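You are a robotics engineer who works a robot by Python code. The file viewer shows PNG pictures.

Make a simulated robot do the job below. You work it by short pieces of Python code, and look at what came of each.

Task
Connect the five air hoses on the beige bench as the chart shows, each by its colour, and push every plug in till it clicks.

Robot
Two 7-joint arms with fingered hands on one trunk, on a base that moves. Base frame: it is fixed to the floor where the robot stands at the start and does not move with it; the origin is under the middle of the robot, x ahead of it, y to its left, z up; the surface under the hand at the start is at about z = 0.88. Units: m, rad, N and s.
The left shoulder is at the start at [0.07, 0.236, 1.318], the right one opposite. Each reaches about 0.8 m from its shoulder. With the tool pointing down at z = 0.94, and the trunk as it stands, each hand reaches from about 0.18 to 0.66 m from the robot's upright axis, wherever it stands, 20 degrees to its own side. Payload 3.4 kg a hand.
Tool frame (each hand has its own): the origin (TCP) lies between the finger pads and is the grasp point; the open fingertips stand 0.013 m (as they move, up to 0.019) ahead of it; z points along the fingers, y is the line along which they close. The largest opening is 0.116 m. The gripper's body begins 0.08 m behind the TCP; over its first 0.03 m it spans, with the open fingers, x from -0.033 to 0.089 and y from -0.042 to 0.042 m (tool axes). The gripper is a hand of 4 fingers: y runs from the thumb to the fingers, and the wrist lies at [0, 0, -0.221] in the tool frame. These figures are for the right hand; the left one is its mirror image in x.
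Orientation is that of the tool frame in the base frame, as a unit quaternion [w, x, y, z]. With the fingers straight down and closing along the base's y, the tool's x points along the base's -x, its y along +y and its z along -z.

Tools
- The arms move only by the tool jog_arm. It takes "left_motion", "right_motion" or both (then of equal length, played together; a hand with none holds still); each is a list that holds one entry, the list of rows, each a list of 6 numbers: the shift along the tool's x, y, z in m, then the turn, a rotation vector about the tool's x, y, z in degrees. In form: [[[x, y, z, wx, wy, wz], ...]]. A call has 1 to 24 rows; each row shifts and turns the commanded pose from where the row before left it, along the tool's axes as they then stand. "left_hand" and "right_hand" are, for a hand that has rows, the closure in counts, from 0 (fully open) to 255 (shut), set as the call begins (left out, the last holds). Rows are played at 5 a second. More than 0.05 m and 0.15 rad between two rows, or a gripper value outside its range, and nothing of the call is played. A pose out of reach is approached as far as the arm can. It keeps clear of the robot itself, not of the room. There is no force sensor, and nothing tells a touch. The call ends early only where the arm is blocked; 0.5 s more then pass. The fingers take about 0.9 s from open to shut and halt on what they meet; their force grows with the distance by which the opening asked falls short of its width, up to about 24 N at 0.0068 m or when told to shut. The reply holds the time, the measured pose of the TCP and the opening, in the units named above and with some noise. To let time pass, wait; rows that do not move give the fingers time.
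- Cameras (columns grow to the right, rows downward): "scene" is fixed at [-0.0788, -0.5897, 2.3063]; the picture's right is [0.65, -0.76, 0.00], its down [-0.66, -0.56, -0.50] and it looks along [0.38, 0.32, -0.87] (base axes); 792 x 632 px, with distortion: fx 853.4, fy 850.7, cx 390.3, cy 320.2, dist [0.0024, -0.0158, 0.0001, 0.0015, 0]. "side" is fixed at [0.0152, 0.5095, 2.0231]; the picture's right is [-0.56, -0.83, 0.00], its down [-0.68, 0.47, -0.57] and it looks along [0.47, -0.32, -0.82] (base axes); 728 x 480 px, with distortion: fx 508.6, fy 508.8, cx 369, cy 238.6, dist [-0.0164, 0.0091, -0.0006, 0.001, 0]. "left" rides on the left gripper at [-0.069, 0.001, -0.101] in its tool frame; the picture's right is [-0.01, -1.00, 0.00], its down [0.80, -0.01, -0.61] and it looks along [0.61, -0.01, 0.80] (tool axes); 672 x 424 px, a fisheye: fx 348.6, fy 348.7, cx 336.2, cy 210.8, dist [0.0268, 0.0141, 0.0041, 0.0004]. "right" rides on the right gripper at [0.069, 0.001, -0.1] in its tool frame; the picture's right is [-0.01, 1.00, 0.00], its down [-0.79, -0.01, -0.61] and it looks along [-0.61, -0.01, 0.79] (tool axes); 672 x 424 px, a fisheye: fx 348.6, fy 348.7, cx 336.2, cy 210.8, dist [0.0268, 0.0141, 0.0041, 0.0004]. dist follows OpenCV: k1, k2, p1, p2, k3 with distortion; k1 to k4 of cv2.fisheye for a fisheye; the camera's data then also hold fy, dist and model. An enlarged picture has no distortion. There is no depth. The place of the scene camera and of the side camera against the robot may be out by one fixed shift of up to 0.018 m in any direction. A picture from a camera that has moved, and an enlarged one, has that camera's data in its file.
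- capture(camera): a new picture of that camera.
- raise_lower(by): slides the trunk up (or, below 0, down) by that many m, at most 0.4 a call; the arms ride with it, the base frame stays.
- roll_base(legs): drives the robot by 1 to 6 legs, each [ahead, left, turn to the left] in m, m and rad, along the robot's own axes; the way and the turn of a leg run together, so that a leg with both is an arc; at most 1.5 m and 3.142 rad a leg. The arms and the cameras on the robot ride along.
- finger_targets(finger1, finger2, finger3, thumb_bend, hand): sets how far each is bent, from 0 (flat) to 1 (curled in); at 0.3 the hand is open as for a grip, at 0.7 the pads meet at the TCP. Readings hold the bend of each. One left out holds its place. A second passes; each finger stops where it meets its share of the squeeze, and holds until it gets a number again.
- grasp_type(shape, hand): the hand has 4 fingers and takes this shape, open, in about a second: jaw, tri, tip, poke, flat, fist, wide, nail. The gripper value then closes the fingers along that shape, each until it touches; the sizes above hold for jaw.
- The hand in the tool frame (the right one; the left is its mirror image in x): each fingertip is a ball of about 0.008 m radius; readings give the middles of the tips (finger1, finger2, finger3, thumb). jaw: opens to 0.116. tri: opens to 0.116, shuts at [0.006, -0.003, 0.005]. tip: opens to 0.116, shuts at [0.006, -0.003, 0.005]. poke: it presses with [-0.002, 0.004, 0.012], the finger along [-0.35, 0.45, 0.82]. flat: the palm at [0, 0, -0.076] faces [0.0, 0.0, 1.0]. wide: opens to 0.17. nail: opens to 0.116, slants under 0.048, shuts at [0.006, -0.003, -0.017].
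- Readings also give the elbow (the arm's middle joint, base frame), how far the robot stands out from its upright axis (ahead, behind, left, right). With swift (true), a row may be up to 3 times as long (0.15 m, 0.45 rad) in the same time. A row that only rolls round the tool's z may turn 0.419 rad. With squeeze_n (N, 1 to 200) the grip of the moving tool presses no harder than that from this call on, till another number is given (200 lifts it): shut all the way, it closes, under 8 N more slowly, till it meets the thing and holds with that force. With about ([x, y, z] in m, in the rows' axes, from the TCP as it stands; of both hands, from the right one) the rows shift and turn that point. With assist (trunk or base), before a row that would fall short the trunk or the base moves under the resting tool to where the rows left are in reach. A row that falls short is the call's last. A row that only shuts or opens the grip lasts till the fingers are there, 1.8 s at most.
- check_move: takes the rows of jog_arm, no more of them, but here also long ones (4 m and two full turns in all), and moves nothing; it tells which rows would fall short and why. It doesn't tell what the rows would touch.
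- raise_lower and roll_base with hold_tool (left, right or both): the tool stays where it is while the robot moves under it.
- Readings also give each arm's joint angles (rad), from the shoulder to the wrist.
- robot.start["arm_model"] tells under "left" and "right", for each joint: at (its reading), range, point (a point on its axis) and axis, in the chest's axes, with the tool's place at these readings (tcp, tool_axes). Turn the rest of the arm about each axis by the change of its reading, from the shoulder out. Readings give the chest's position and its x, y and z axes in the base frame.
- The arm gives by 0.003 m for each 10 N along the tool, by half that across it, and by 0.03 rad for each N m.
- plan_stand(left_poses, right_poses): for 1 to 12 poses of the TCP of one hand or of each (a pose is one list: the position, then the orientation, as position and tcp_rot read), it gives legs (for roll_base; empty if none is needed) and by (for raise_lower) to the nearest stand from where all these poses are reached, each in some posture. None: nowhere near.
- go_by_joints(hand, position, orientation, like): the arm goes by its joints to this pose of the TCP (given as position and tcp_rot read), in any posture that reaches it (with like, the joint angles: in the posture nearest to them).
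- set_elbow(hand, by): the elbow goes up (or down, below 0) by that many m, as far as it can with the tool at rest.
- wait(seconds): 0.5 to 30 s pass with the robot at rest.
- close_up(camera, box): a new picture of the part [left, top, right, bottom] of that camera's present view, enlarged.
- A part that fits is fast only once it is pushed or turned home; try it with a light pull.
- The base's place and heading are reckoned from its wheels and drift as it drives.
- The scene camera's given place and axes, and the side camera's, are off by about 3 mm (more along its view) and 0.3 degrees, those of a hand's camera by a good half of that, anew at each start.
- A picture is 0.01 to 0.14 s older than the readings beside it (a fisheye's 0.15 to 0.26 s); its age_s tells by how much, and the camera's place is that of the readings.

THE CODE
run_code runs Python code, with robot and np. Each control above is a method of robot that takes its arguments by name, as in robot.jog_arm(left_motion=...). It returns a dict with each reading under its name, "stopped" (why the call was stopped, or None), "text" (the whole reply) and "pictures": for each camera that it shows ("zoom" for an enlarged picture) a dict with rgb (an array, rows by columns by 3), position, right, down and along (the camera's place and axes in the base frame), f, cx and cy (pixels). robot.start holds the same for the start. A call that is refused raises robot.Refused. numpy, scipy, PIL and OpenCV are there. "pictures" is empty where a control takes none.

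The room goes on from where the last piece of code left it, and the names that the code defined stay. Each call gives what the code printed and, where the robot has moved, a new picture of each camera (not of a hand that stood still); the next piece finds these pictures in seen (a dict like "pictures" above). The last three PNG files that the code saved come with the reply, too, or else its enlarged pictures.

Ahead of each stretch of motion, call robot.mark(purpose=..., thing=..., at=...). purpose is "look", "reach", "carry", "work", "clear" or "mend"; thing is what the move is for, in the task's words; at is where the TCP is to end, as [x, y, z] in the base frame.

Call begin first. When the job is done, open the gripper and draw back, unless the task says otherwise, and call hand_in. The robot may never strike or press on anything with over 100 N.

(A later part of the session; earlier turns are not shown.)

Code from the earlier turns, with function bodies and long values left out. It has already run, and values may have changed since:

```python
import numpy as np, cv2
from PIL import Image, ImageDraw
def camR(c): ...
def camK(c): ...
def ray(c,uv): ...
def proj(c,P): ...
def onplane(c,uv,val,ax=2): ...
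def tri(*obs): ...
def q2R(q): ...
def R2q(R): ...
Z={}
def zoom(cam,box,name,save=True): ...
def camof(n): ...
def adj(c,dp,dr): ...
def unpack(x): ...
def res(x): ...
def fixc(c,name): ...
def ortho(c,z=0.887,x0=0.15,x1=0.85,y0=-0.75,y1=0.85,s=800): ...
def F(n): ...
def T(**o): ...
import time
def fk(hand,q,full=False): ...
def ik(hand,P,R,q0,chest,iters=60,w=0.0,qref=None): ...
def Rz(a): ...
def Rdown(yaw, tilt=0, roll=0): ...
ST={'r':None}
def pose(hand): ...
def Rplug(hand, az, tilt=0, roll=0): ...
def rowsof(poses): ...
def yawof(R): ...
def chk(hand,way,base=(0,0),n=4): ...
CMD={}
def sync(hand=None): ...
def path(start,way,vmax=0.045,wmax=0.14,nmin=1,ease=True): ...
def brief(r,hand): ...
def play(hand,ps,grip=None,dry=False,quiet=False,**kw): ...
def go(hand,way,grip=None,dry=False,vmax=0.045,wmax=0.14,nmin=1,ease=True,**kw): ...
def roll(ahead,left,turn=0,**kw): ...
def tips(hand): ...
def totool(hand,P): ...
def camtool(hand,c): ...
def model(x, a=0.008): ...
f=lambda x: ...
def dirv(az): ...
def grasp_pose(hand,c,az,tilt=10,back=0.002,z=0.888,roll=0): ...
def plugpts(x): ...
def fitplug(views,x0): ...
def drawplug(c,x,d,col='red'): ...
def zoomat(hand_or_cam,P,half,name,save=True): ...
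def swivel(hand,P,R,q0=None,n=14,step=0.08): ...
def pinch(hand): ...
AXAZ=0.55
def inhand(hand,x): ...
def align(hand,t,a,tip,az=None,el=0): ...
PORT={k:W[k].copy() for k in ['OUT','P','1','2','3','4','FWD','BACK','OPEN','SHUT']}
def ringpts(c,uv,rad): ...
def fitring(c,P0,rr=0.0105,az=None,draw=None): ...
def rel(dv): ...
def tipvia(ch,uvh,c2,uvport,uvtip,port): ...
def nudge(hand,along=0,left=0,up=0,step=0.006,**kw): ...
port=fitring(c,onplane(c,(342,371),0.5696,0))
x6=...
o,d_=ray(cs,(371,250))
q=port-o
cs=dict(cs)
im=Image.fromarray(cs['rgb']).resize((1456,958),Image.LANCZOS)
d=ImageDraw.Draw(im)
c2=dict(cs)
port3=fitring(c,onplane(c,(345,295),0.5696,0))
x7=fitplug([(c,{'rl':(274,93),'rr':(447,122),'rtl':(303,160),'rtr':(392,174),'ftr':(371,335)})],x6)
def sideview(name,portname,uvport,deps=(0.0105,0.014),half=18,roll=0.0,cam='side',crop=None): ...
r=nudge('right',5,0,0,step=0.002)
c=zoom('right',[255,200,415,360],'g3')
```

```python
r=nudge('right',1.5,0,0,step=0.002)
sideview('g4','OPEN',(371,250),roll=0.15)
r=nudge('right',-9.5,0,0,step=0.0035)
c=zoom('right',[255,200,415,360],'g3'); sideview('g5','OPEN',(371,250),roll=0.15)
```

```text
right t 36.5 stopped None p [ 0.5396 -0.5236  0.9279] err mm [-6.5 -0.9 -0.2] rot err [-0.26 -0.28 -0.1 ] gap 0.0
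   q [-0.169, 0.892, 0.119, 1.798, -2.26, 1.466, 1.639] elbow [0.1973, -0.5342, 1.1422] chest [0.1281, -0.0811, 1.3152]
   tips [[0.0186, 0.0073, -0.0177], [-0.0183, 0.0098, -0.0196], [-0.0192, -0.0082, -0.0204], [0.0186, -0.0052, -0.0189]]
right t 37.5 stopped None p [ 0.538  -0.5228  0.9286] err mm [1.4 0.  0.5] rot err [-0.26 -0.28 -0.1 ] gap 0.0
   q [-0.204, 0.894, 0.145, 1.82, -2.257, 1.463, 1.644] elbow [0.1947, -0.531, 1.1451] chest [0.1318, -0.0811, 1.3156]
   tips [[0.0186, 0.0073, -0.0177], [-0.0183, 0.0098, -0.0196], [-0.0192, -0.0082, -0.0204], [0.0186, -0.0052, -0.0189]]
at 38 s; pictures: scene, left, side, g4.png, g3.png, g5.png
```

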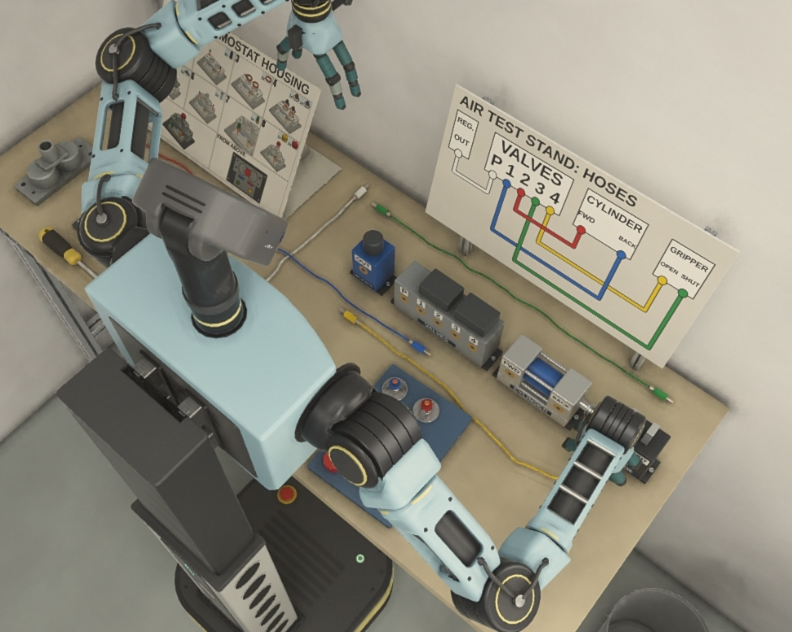

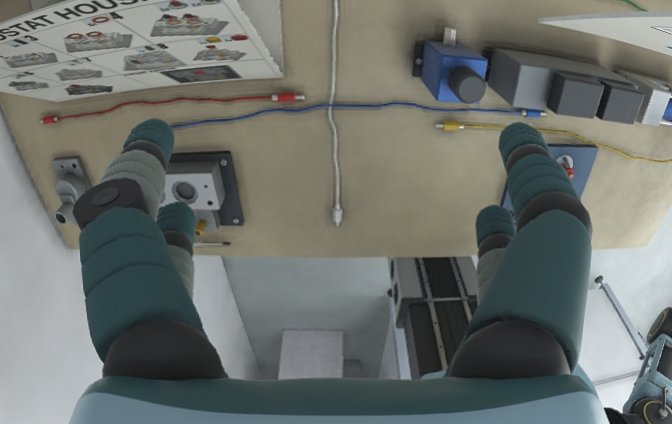

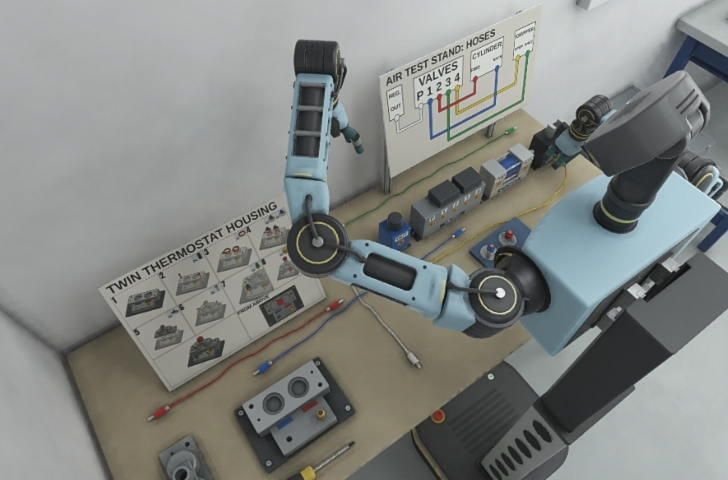

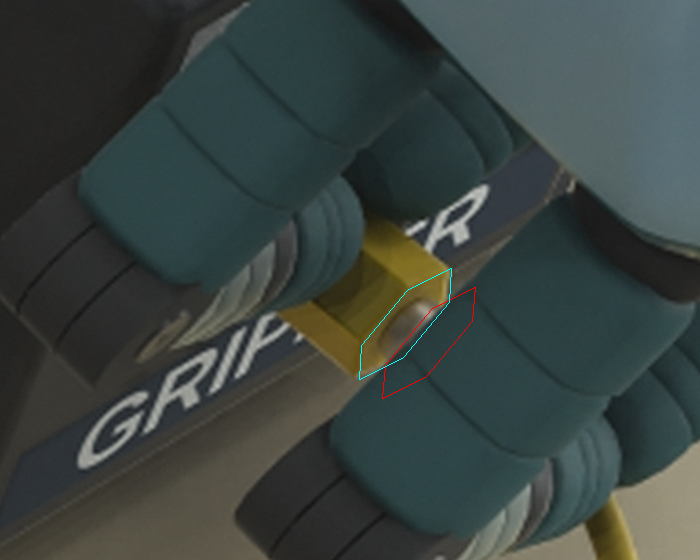

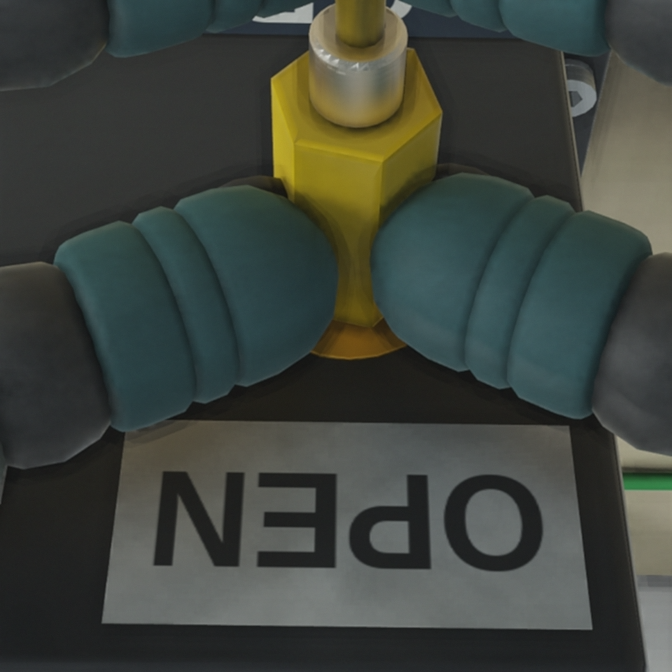

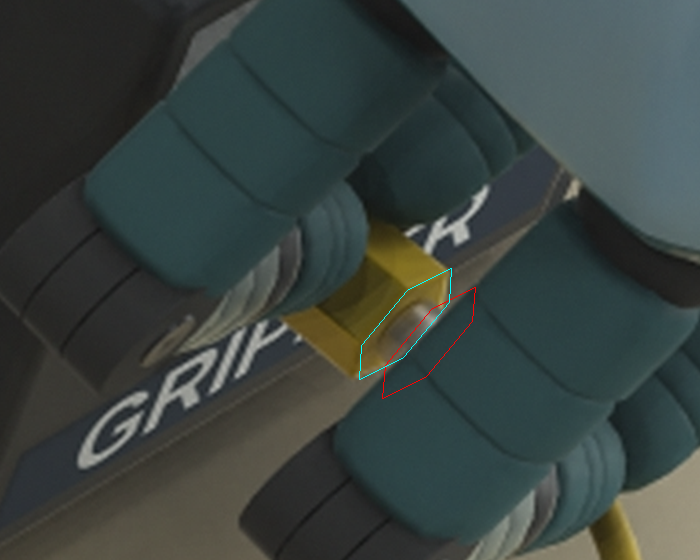

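```python
r=nudge('right',-2.2,0,0,step=0.0035)
c=zoom('right',[255,200,415,360],'g3'); sideview('g5','OPEN',(371,250),roll=0.15)
```

```text
right t 38.1 stopped None p [ 0.5367 -0.5228  0.9281] err mm [2.3 0.  0. ] rot err [-0.26 -0.28 -0.1 ] gap 0.0
   q [-0.216, 0.895, 0.155, 1.829, -2.253, 1.461, 1.644] elbow [0.1939, -0.5336, 1.1447] chest [0.1323, -0.0807, 1.3155]
   tips [[0.0186, 0.0073, -0.0177], [-0.0194, 0.0098, -0.0177], [-0.0192, -0.0082, -0.0204], [0.0186, -0.0052, -0.0189]]
at 38 s; pictures: scene, side, g3.png, g5.png
```

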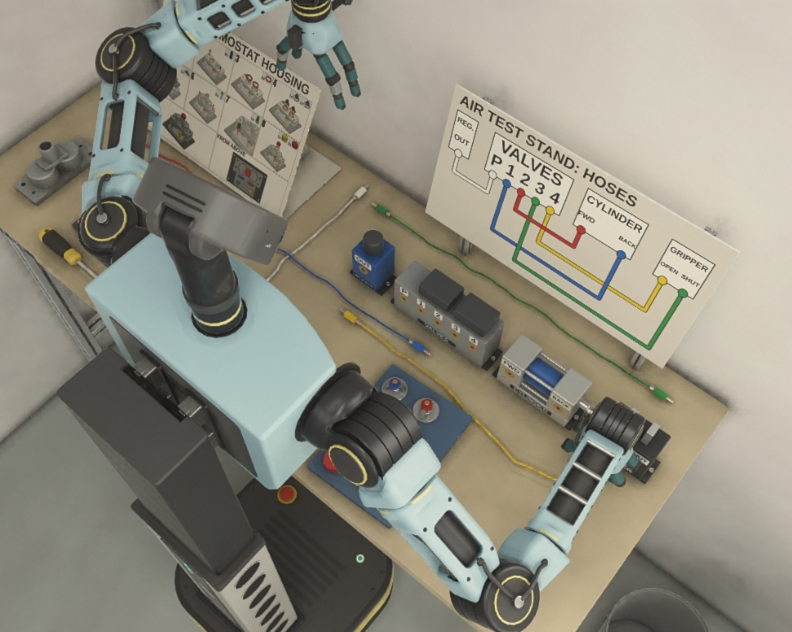

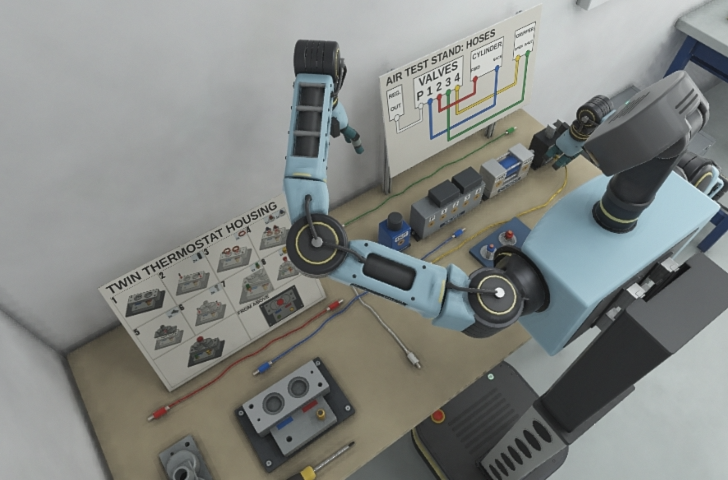

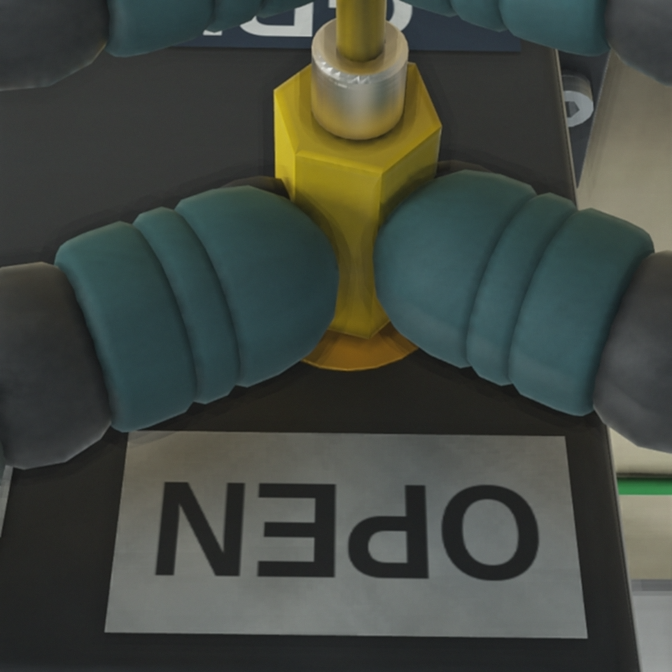

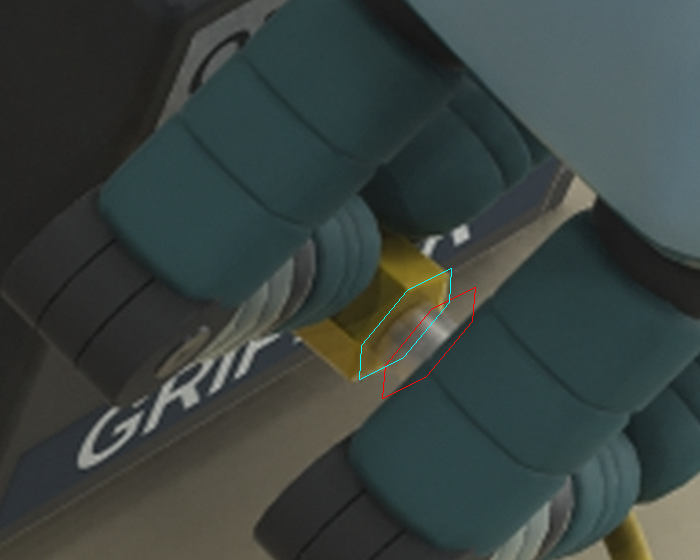

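```python
c=fixc(zoom('scene',[325,290,385,350],'g1'),'scene')
robot.mark(purpose='clear',thing='yellow plug in GRIPPER OPEN',at=[0.51,-0.523,0.97])
p,R=CMD['right']
r=robot.jog_arm(right_motion=[[[0,0,0,0,0,0]]],right_hand=207,squeeze_n=5); ST['r']=r; print(r['right_finger_gap'])
pgL,RgL=grasp_pose('right',[0.4915,-0.003,0.886],91.8,tilt=0,back=0.003,z=0.8886)
way=[(p+[-0.006,0,0.025],R),([0.485,-0.47,0.985],Rplug('right',8,5)),([0.47,-0.25,0.995],Rplug('right',50)),([0.483,-0.06,0.955],Rplug('right',88)),(pgL+[-0.001,0,0.035],RgL)]
if 'every' in go('right',way,dry=True):
    ps=path(CMD['right'],way)
    robot.mark(purpose='reach',thing='yellow hose, left plug',at=pgL.tolist())
    r=play('right',ps)
    time.sleep(0.5); zoom('right',[255,120,415,280],'g2'); zoomat('scene',PORT['OPEN'],28,'g4')
```

```text
0.0215
15 rows: every row is in reach
right t 42.9 stopped None p [ 0.4891 -0.0225  0.9039] err mm [-2.1  2.5 -1.9] rot err [-0.4  -0.09 -0.18] gap 0.0215
   q [0.862, 0.112, -1.435, 1.559, -2.279, 1.597, 1.361] elbow [0.4095, -0.3195, 1.1389] chest [0.1328, -0.0803, 1.3145]
at 43 s; pictures: scene, right, side, g1.png, g2.png, g4.png
```

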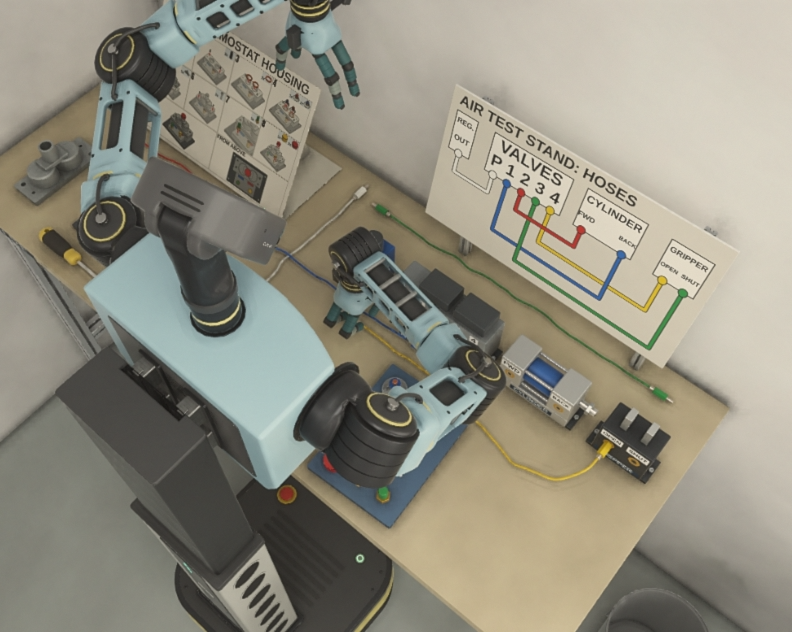

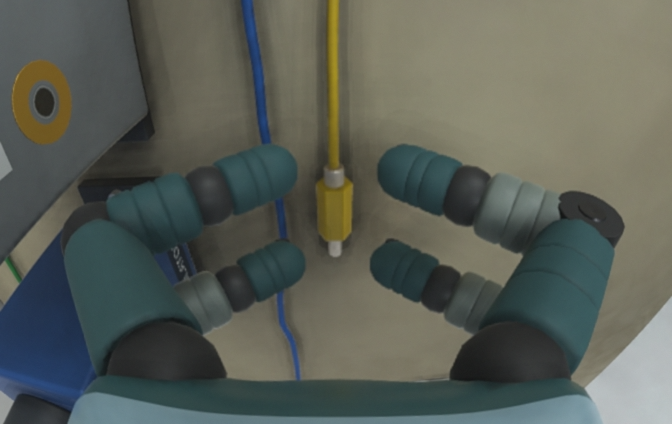

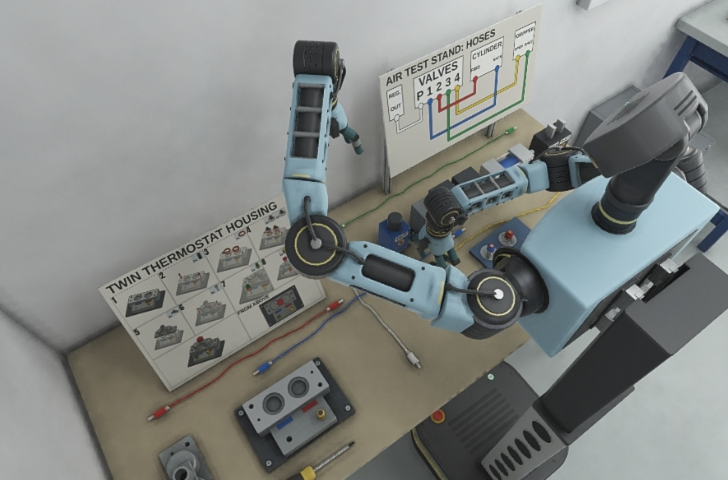

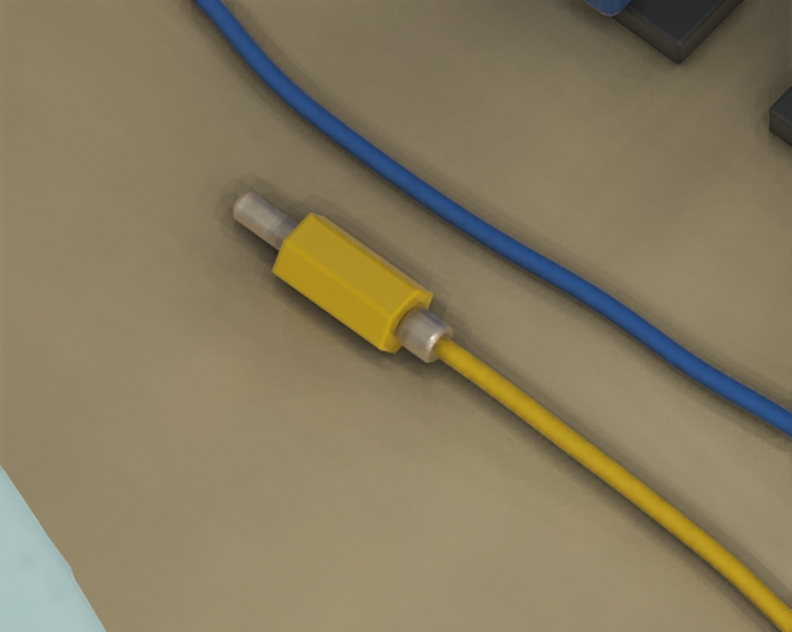

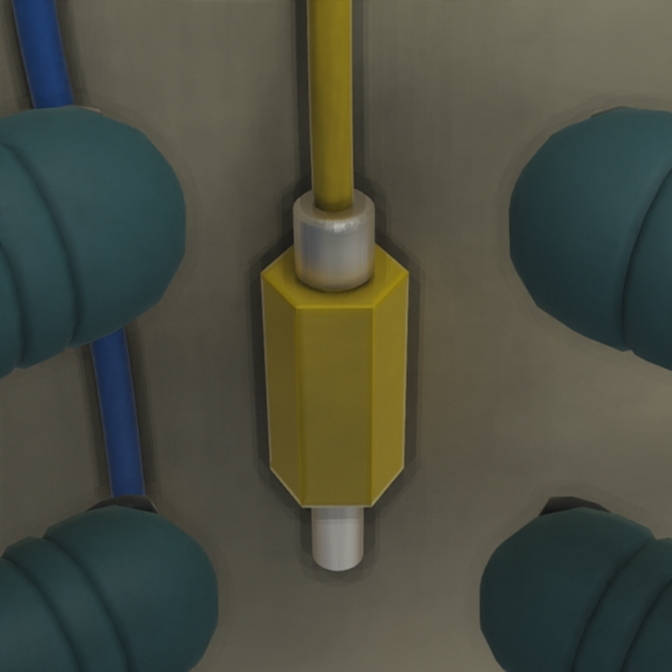

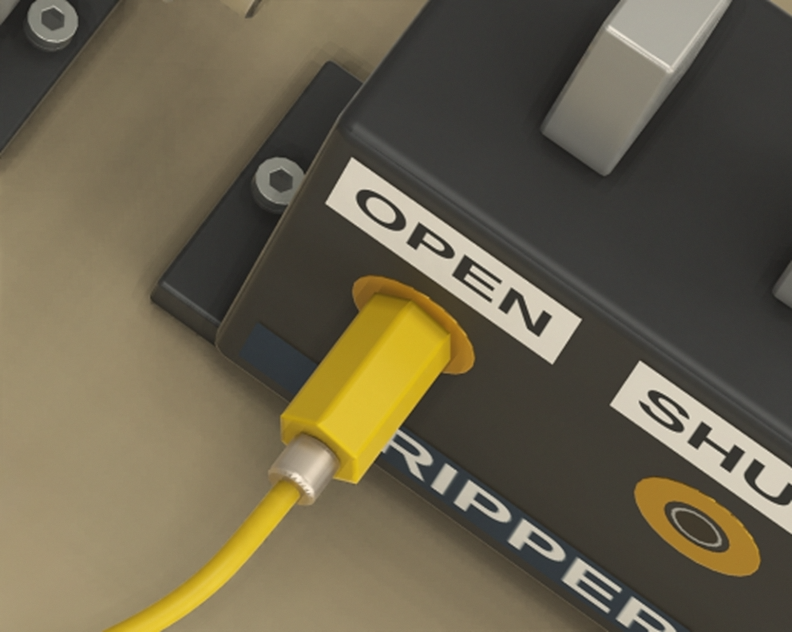

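```python
c=Z['g2']
xg=fitplug([(c,{'rl':(261,273),'rr':(409,272),'rtl':(296,308),'rtr':(372,308),'fl':(270,469),'ftl':(304,507),'ftr':(371,506),'fr':(404,467)})],np.array([0.4915,-0.003,0.886,1.6,0,0]))
print('on plane',onplane(c,proj(c,xg[:3]),0.886),'tool',totool('right',xg[:3]))
print('blue',[onplane(c,uv,0.882) for uv in [(45,70),(110,380),(127,480)]])
print('campos tool',camtool('right',c)['position'])
cc=fixc(Z['g1'],'scene'); print(onplane(cc,(243,206),0.886),onplane(cc,(437,344),0.886))
print(robot.check_move(right_motion=[[[0,0,0,0,0,0]]])['text'],tips('right'),CMD['right'][0])
```

```text
plug [ 0.4892 -0.0016  0.8857] ypr [91.7674 -0.3323 -0.1949] res 1.1
on plane [ 0.4892 -0.0019  0.886 ] tool [-0.021  -0.0006  0.0181]
blue [array([ 0.5175, -0.0345,  0.882 ]), array([0.5142, 0.0024, 0.882 ]), array([0.5133, 0.017 , 0.882 ])]
campos tool [ 0.0704  0.0005 -0.1022]
[0.4917 0.0236 0.886 ] [ 0.4929 -0.0229  0.886 ]
every row is in reach
right fingertips at the last pose, as now bent (base frame): [[0.472, -0.045, 0.923], [0.471, -0.007, 0.923], [0.509, -0.005, 0.922], [0.51, -0.043, 0.922]] [[ 0.4704 -0.0412  0.9218]
 [ 0.4697 -0.0041  0.9223]
 [ 0.5075 -0.0032  0.9208]
 [ 0.5088 -0.0415  0.9207]] [ 0.4912 -0.025   0.9058]
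at 43 s; pictures: scene, side
```

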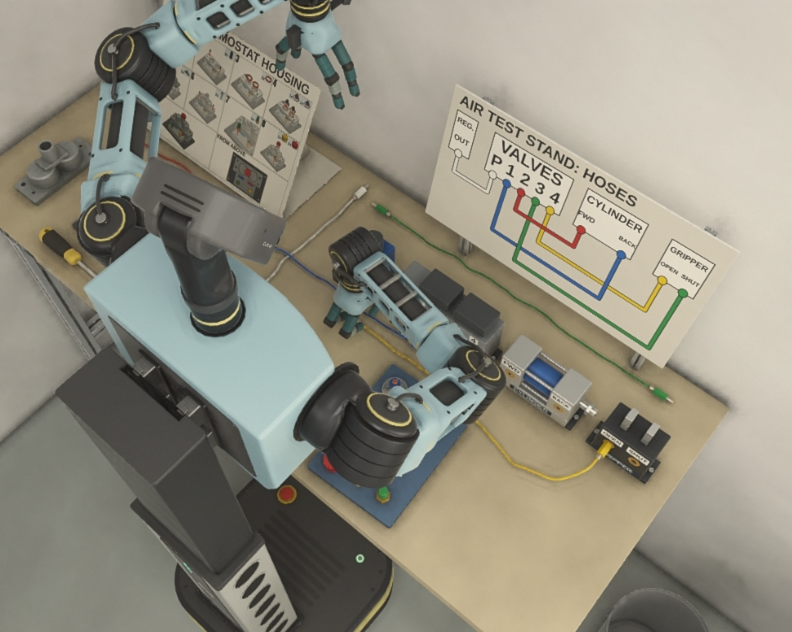

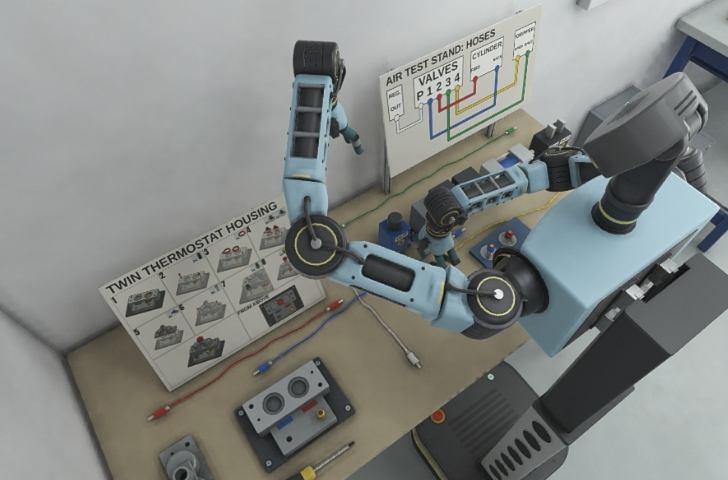

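```python
src10=r'''
CAMT={'right':np.array([0.069,0.001,-0.100]),'left':np.array([-0.069,0.001,-0.101])}
def intool(hand,c,P):
    R=pose(hand)[1]; return (np.array(P)-c['position'])@R+CAMT[hand]
def inhand(hand,x,c):
    P=plugpts(x); t=intool(hand,c,P['tip']); a=(P['tip']-P['c'])@pose(hand)[1]; return t,a/np.linalg.norm(a)
def pick(hand,pg,R,thing,to,lift=0.032):
    r=go(hand,[(pg+[0,0,0.012],R),(pg,R)],vmax=0.012,ease=False)
    r=robot.jog_arm(**{hand+'_motion':[[[0,0,0,0,0,0]]],hand+'_hand':255},squeeze_n=5); ST['r']=r; print('shut',r[hand+'_fingertips'])
    robot.mark(purpose='carry',thing=thing,at=[float(v) for v in to])
    r=go(hand,[(pg+[0,0,lift],R)],vmax=0.008,ease=False); print(r[hand+'_fingertips'])
    time.sleep(0.5); return zoom(hand,[255,190,415,350],'g3')
'''
exec(src10); open('/workdir/h10.py','w').write(src10)
p,R=CMD['right']; pg=np.array([p[0]-0.0003,p[1]-0.0006,0.8706])
c=pick('right',pg,R,'yellow hose, left plug to VALVES 4',[0.52,-0.235,0.927])
```

```text
right t 43.9 stopped None p [ 0.4904 -0.024   0.8705] err mm [-0.5  1.6 -0.1] rot err [-0.24 -0.25 -0.02] gap 0.0216
   q [0.827, 0.098, -1.473, 1.475, -2.316, 1.515, 1.335] elbow [0.3994, -0.3173, 1.1317] chest [0.1324, -0.0803, 1.3147]
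shut [[0.0186, 0.0096, -0.0183], [-0.019, 0.0134, -0.0184], [-0.0187, -0.0136, -0.0175], [0.0185, -0.0083, -0.018]]
right t 46.9 stopped None p [ 0.4891 -0.0253  0.8999] err mm [-1.8  0.3 -2.7] rot err [-0.24 -0.25 -0.02] gap 0.0001
   q [0.86, 0.119, -1.442, 1.559, -2.283, 1.585, 1.36] elbow [0.4099, -0.3185, 1.1363] chest [0.1323, -0.0785, 1.3148]
[[0.0188, 0.0075, -0.0172], [-0.0184, 0.0086, -0.0205], [-0.0187, -0.0082, -0.0196], [0.0187, -0.0061, -0.017]]
at 47 s; pictures: scene, right, side, g3.png
```

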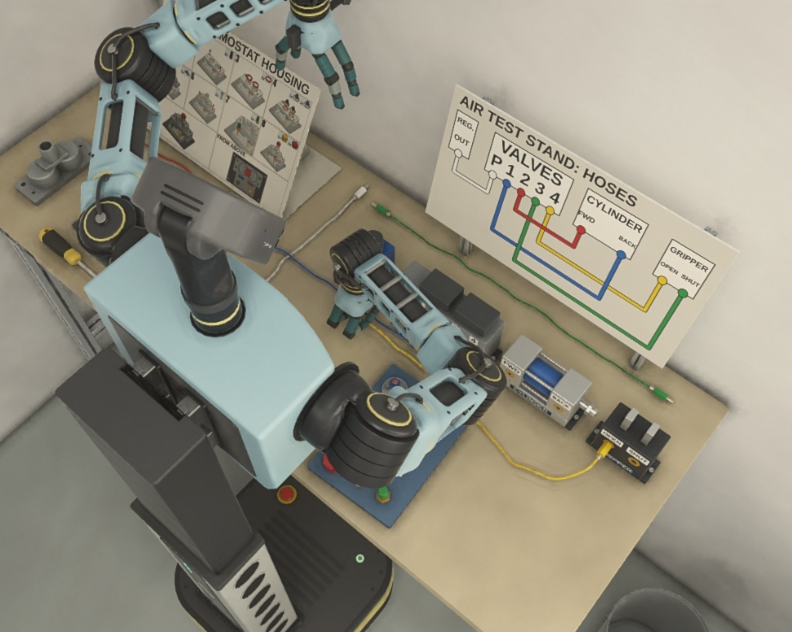

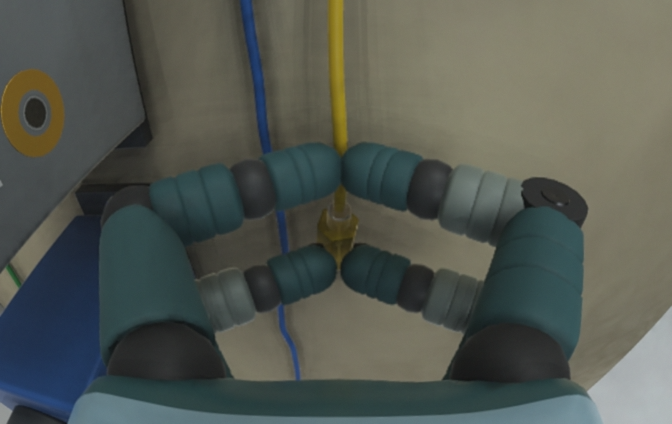

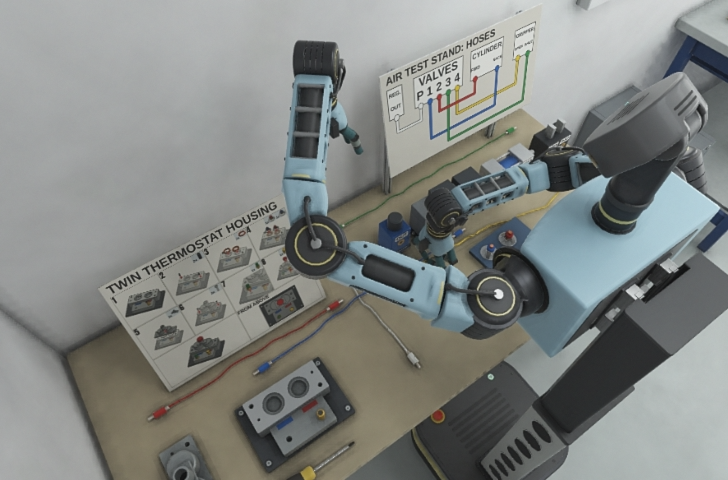

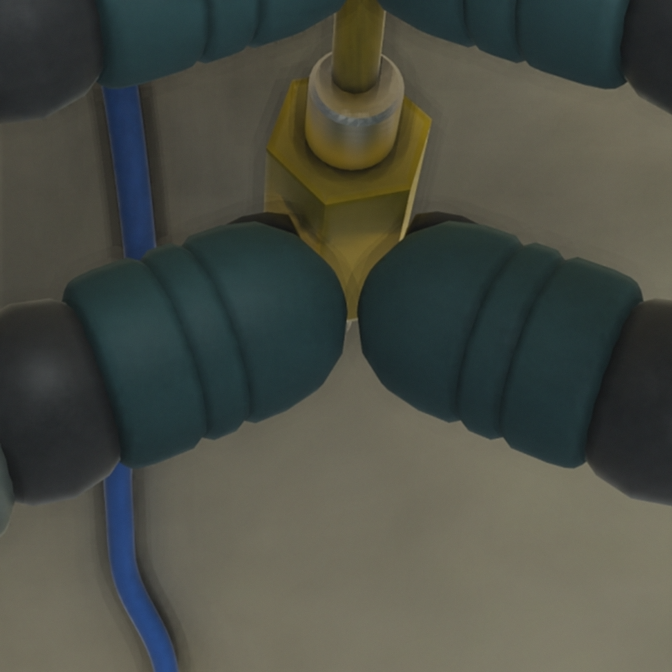

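```python
robot.mark(purpose='look',thing='finger shape for the plugs',at=pose('left')[0].tolist())
r=robot.jog_arm(left_motion=[[[0,0,0,0,0,0]]],left_hand=215); ST['r']=r; print(r['left_fingertips'],r['left_bend'],r['left_finger_gap']); print(r['right_fingertips'])
time.sleep(0.5); zoom('left',[150,80,520,400],'g1'); zoom('scene',[255,0,385,125],'g2')
```

```text
[[-0.0194, 0.0167, 0.0046], [0.0185, 0.0162, 0.0043], [0.019, -0.0178, 0.0058], [-0.0185, -0.0172, 0.0038]] [0.64, 0.64, 0.63, 0.63] 0.0193
[[0.0188, 0.0075, -0.0172], [-0.0184, 0.0086, -0.0205], [-0.0187, -0.0082, -0.0196], [0.0187, -0.0061, -0.017]]
at 50 s; pictures: scene, left, side, g1.png, g2.png
```

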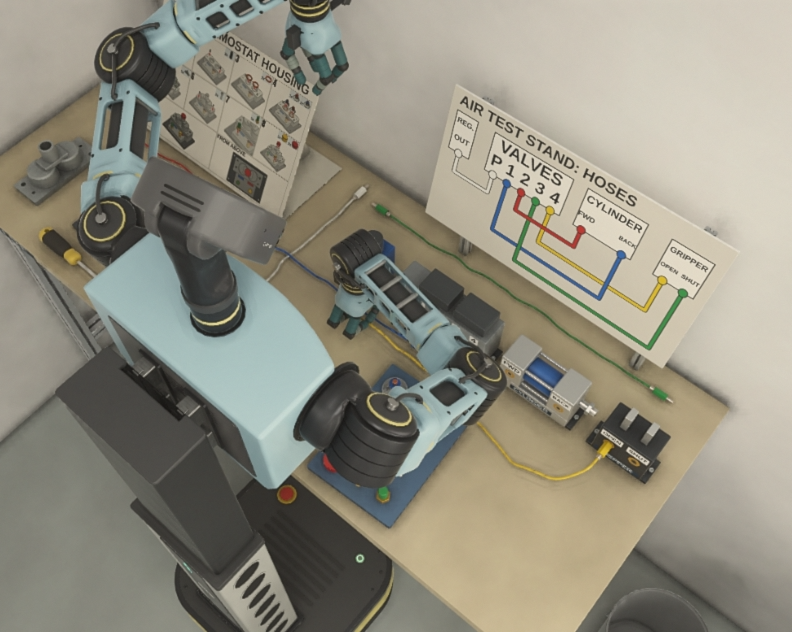

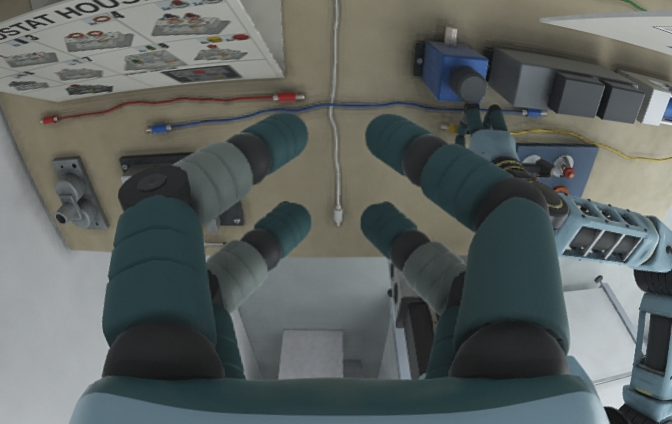

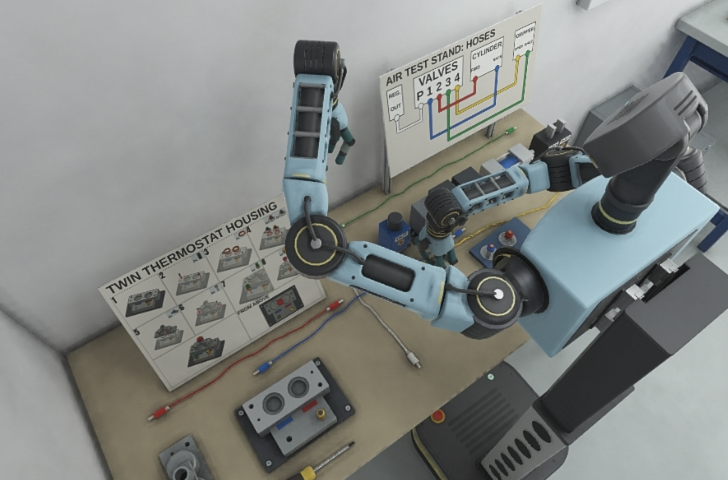

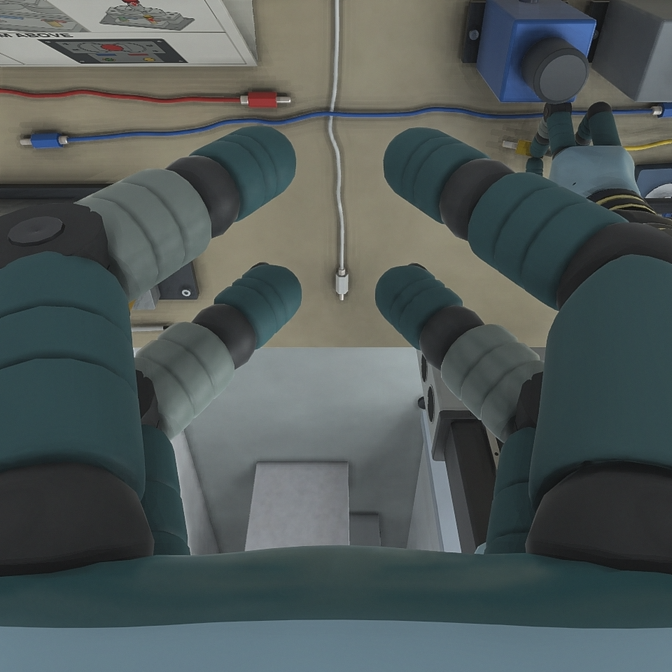

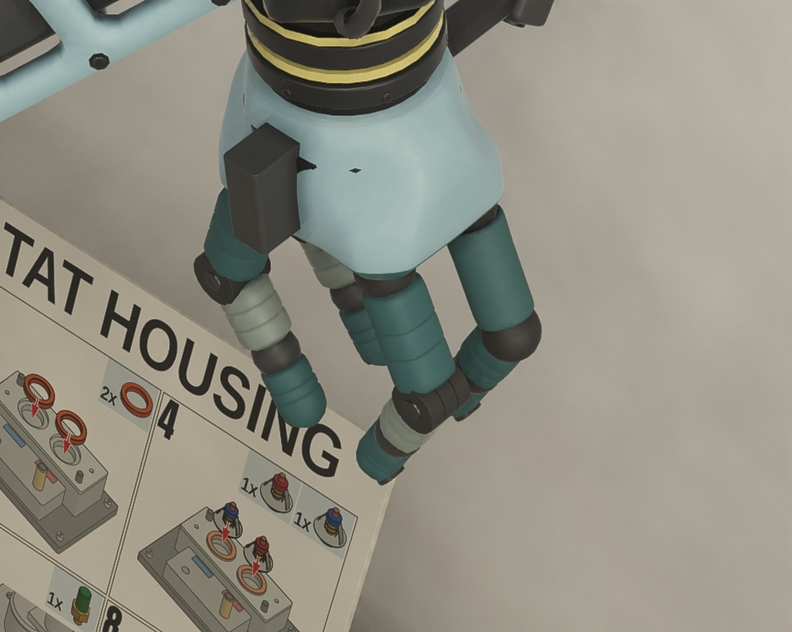

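```python
r=robot.grasp_type(shape='flat',hand='left'); ST['r']=r; print(r['left_fingertips'],r['left_bend'],r['left_finger_gap'])
time.sleep(0.4); zoom('scene',[255,0,385,125],'g1')
r=robot.jog_arm(left_motion=[[[0,0,0,0,0,0]]],left_hand=110); ST['r']=r; print(r['left_fingertips'],r['left_bend'],r['left_finger_gap'])
time.sleep(0.5); zoom('scene',[255,0,385,125],'g2')
```

```text
[[-0.019, 0.0298, 0.0149], [0.0186, 0.0126, 0.0127], [0.0191, -0.0108, 0.0141], [-0.0187, 0.02, 0.0021]] [0.52, 0.63, 0.63, 0.0] 0.0
[[-0.0185, 0.0288, 0.0148], [0.0191, 0.0097, 0.0135], [0.019, -0.012, 0.0137], [-0.0194, 0.018, 0.0032]] [0.52, 0.64, 0.63, 0.0] 0.0
at 56 s; pictures: scene, left, side, g1.png, g2.png
```

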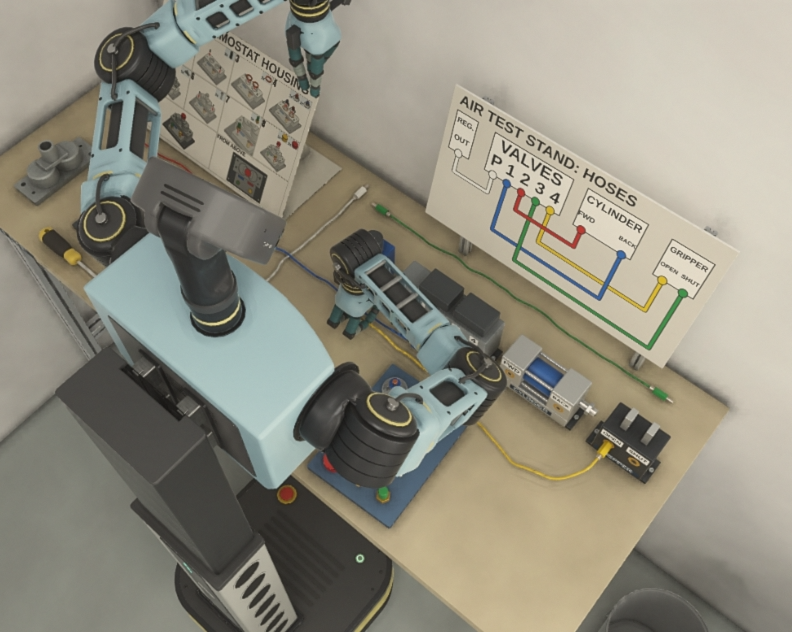

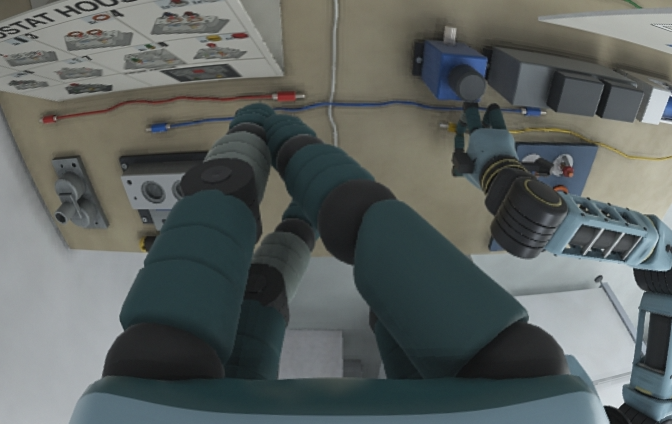

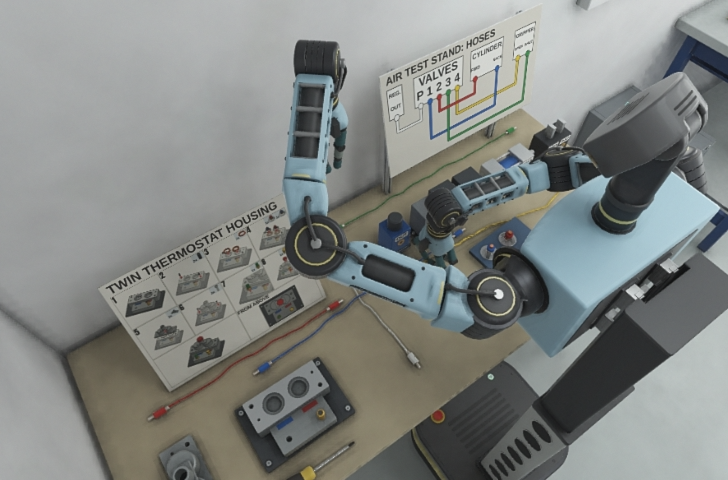

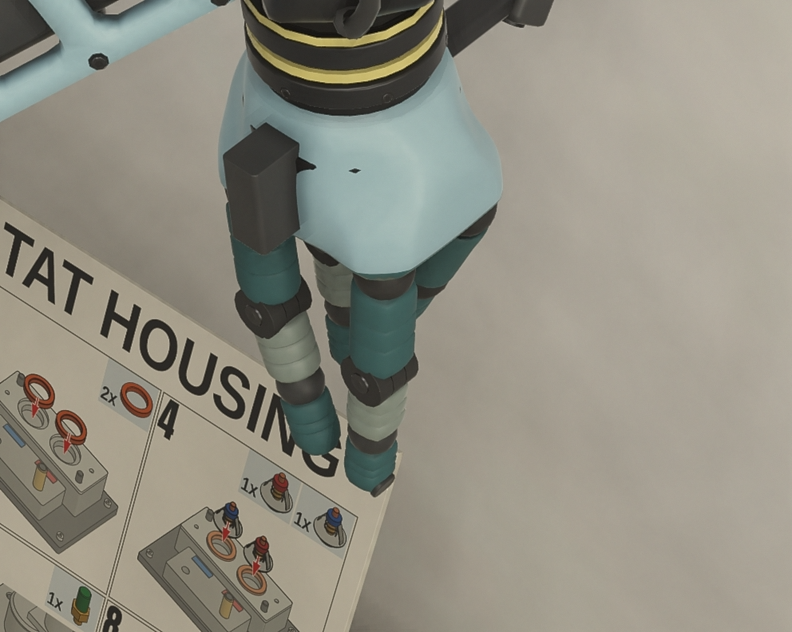

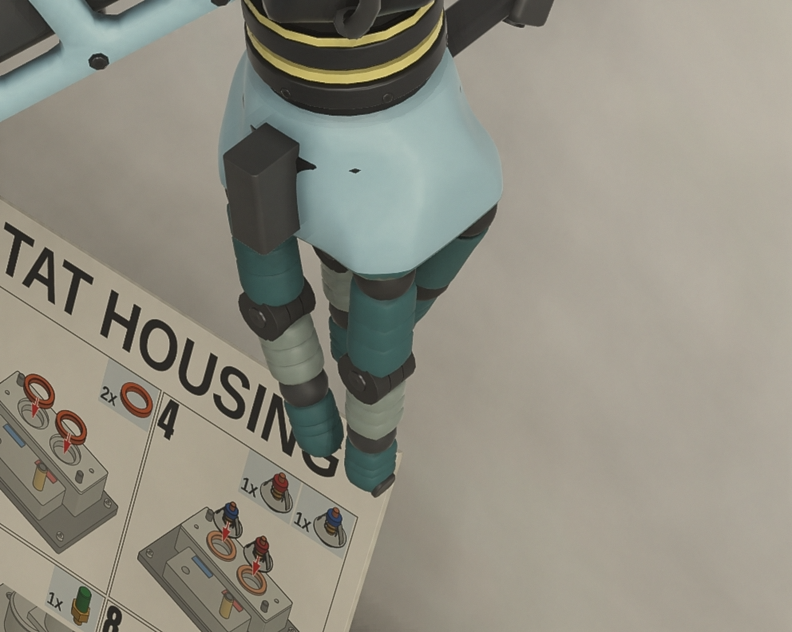

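```python
r=robot.finger_targets(finger1=0.3,thumb_bend=0.3,finger2=0.06,finger3=0.06,hand='left'); ST['r']=r; print(r['left_fingertips'],r['left_bend'],r['left_finger_gap'])
time.sleep(0.5); zoom('scene',[255,0,385,125],'g2')
```

```text
[[-0.0186, 0.0491, 0.0114], [0.0189, 0.0505, 0.0119], [0.0192, -0.0325, 0.0141], [-0.0185, -0.0328, 0.0131]] [0.4, 0.4, 0.5, 0.25] 0.0676
at 57 s; pictures: scene, left, side, g2.png
```

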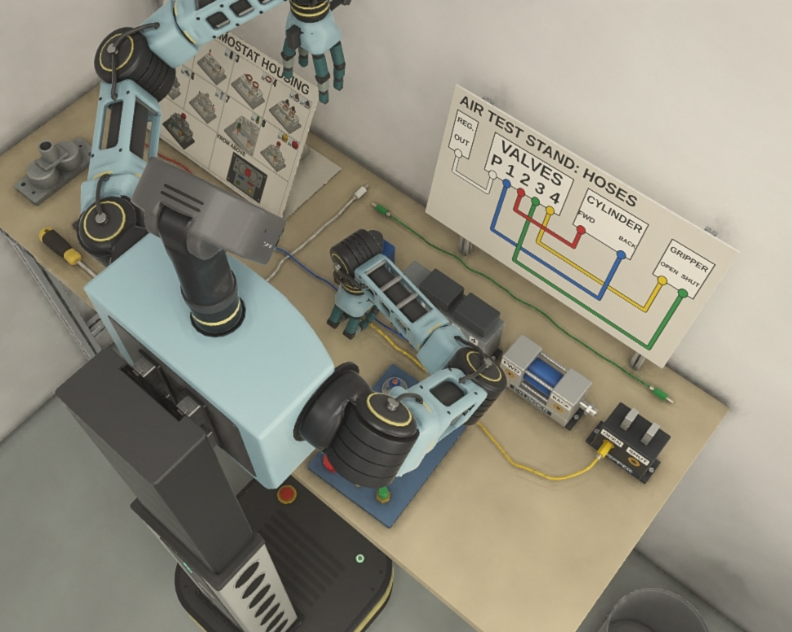

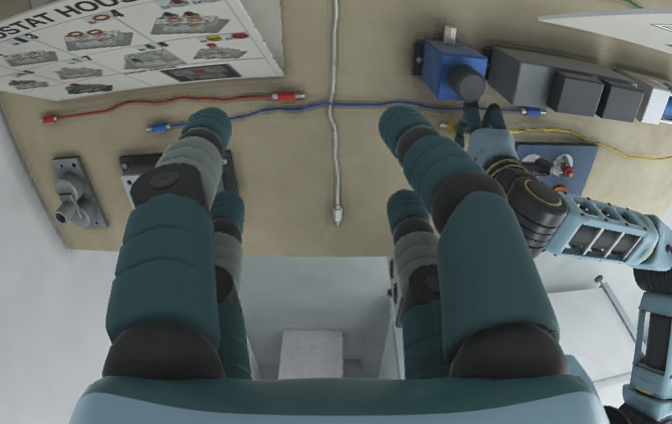

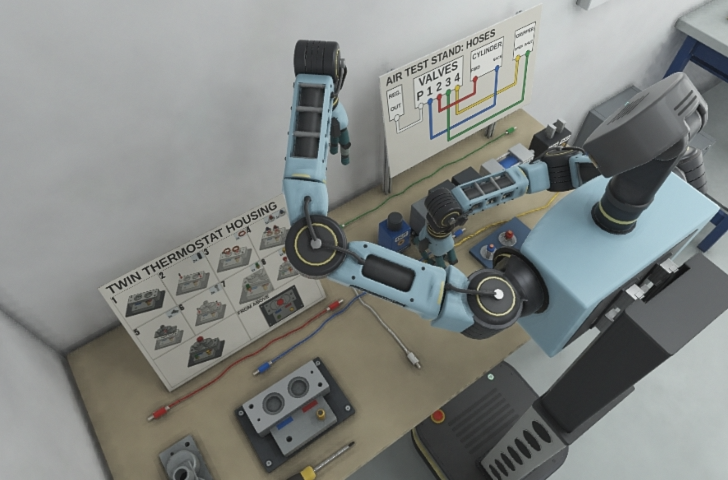

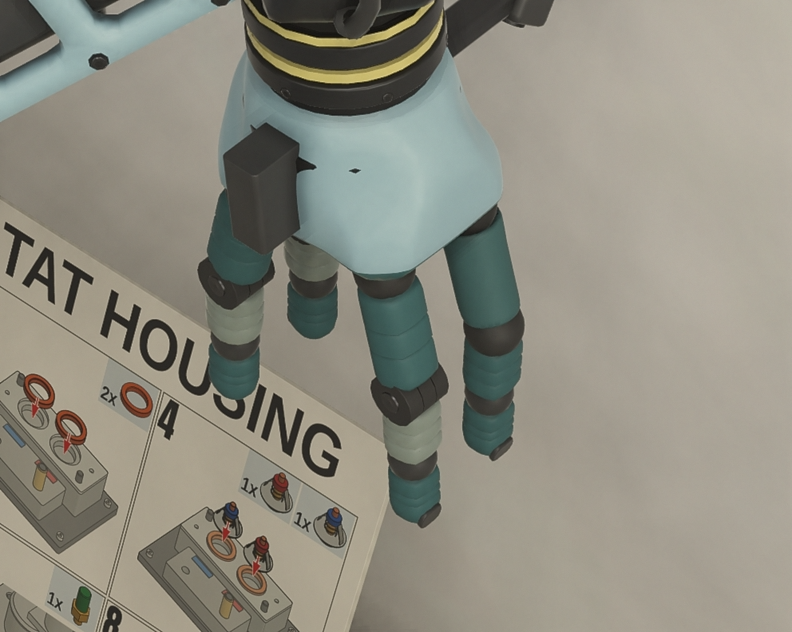

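```python
r=robot.finger_targets(finger1=0.3,thumb_bend=0.3,finger2=0.06,finger3=0.06,hand='left'); ST['r']=r; print(r['left_fingertips'],r['left_bend'],r['left_finger_gap'])
print([ (k,r[k]) for k in r if k not in ('text','pictures') and not k.startswith('right') and 'joint' not in k])
time.sleep(0.5); zoom('scene',[255,0,385,125],'g2')
```

```text
[[-0.0185, 0.0661, 0.0038], [0.0192, 0.0869, -0.0066], [0.0188, -0.0757, 0.0005], [-0.0189, -0.0656, 0.0051]] [0.3, 0.07, 0.19, 0.3] 0.1168
[('stopped', None), ('clock', 58.8), ('left_position', [0.6305, 0.1825, 1.2848]), ('left_tcp_rot', [-0.001, -0.001, 1.0, -0.001]), ('left_finger_gap', 0.1168), ('left_shape', 'fingers'), ('left_bend', [0.3, 0.07, 0.19, 0.3]), ('left_fingertips', [[-0.0185, 0.0661, 0.0038], [0.0192, 0.0869, -0.0066], [0.0188, -0.0757, 0.0005], [-0.0189, -0.0656, 0.0051]]), ('left_elbow', [0.4, 0.332, 1.3744]), ('trunk travel left (down, up)', [-0.822, 0.118]), ('robot x, y, heading', [0.1318, -0.0798, -0.0]), ('stands out', [0.598, 0.263, 0.486, 0.3]), ('chest position', [0.1323, -0.0784, 1.3148]), ('chest axes', [[1.0, 0.0011, -0.0028], [-0.0011, 1.0, -0.0011], [0.0028, 0.0011, 1.0]])]
at 59 s; pictures: scene, left, side, g2.png
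```

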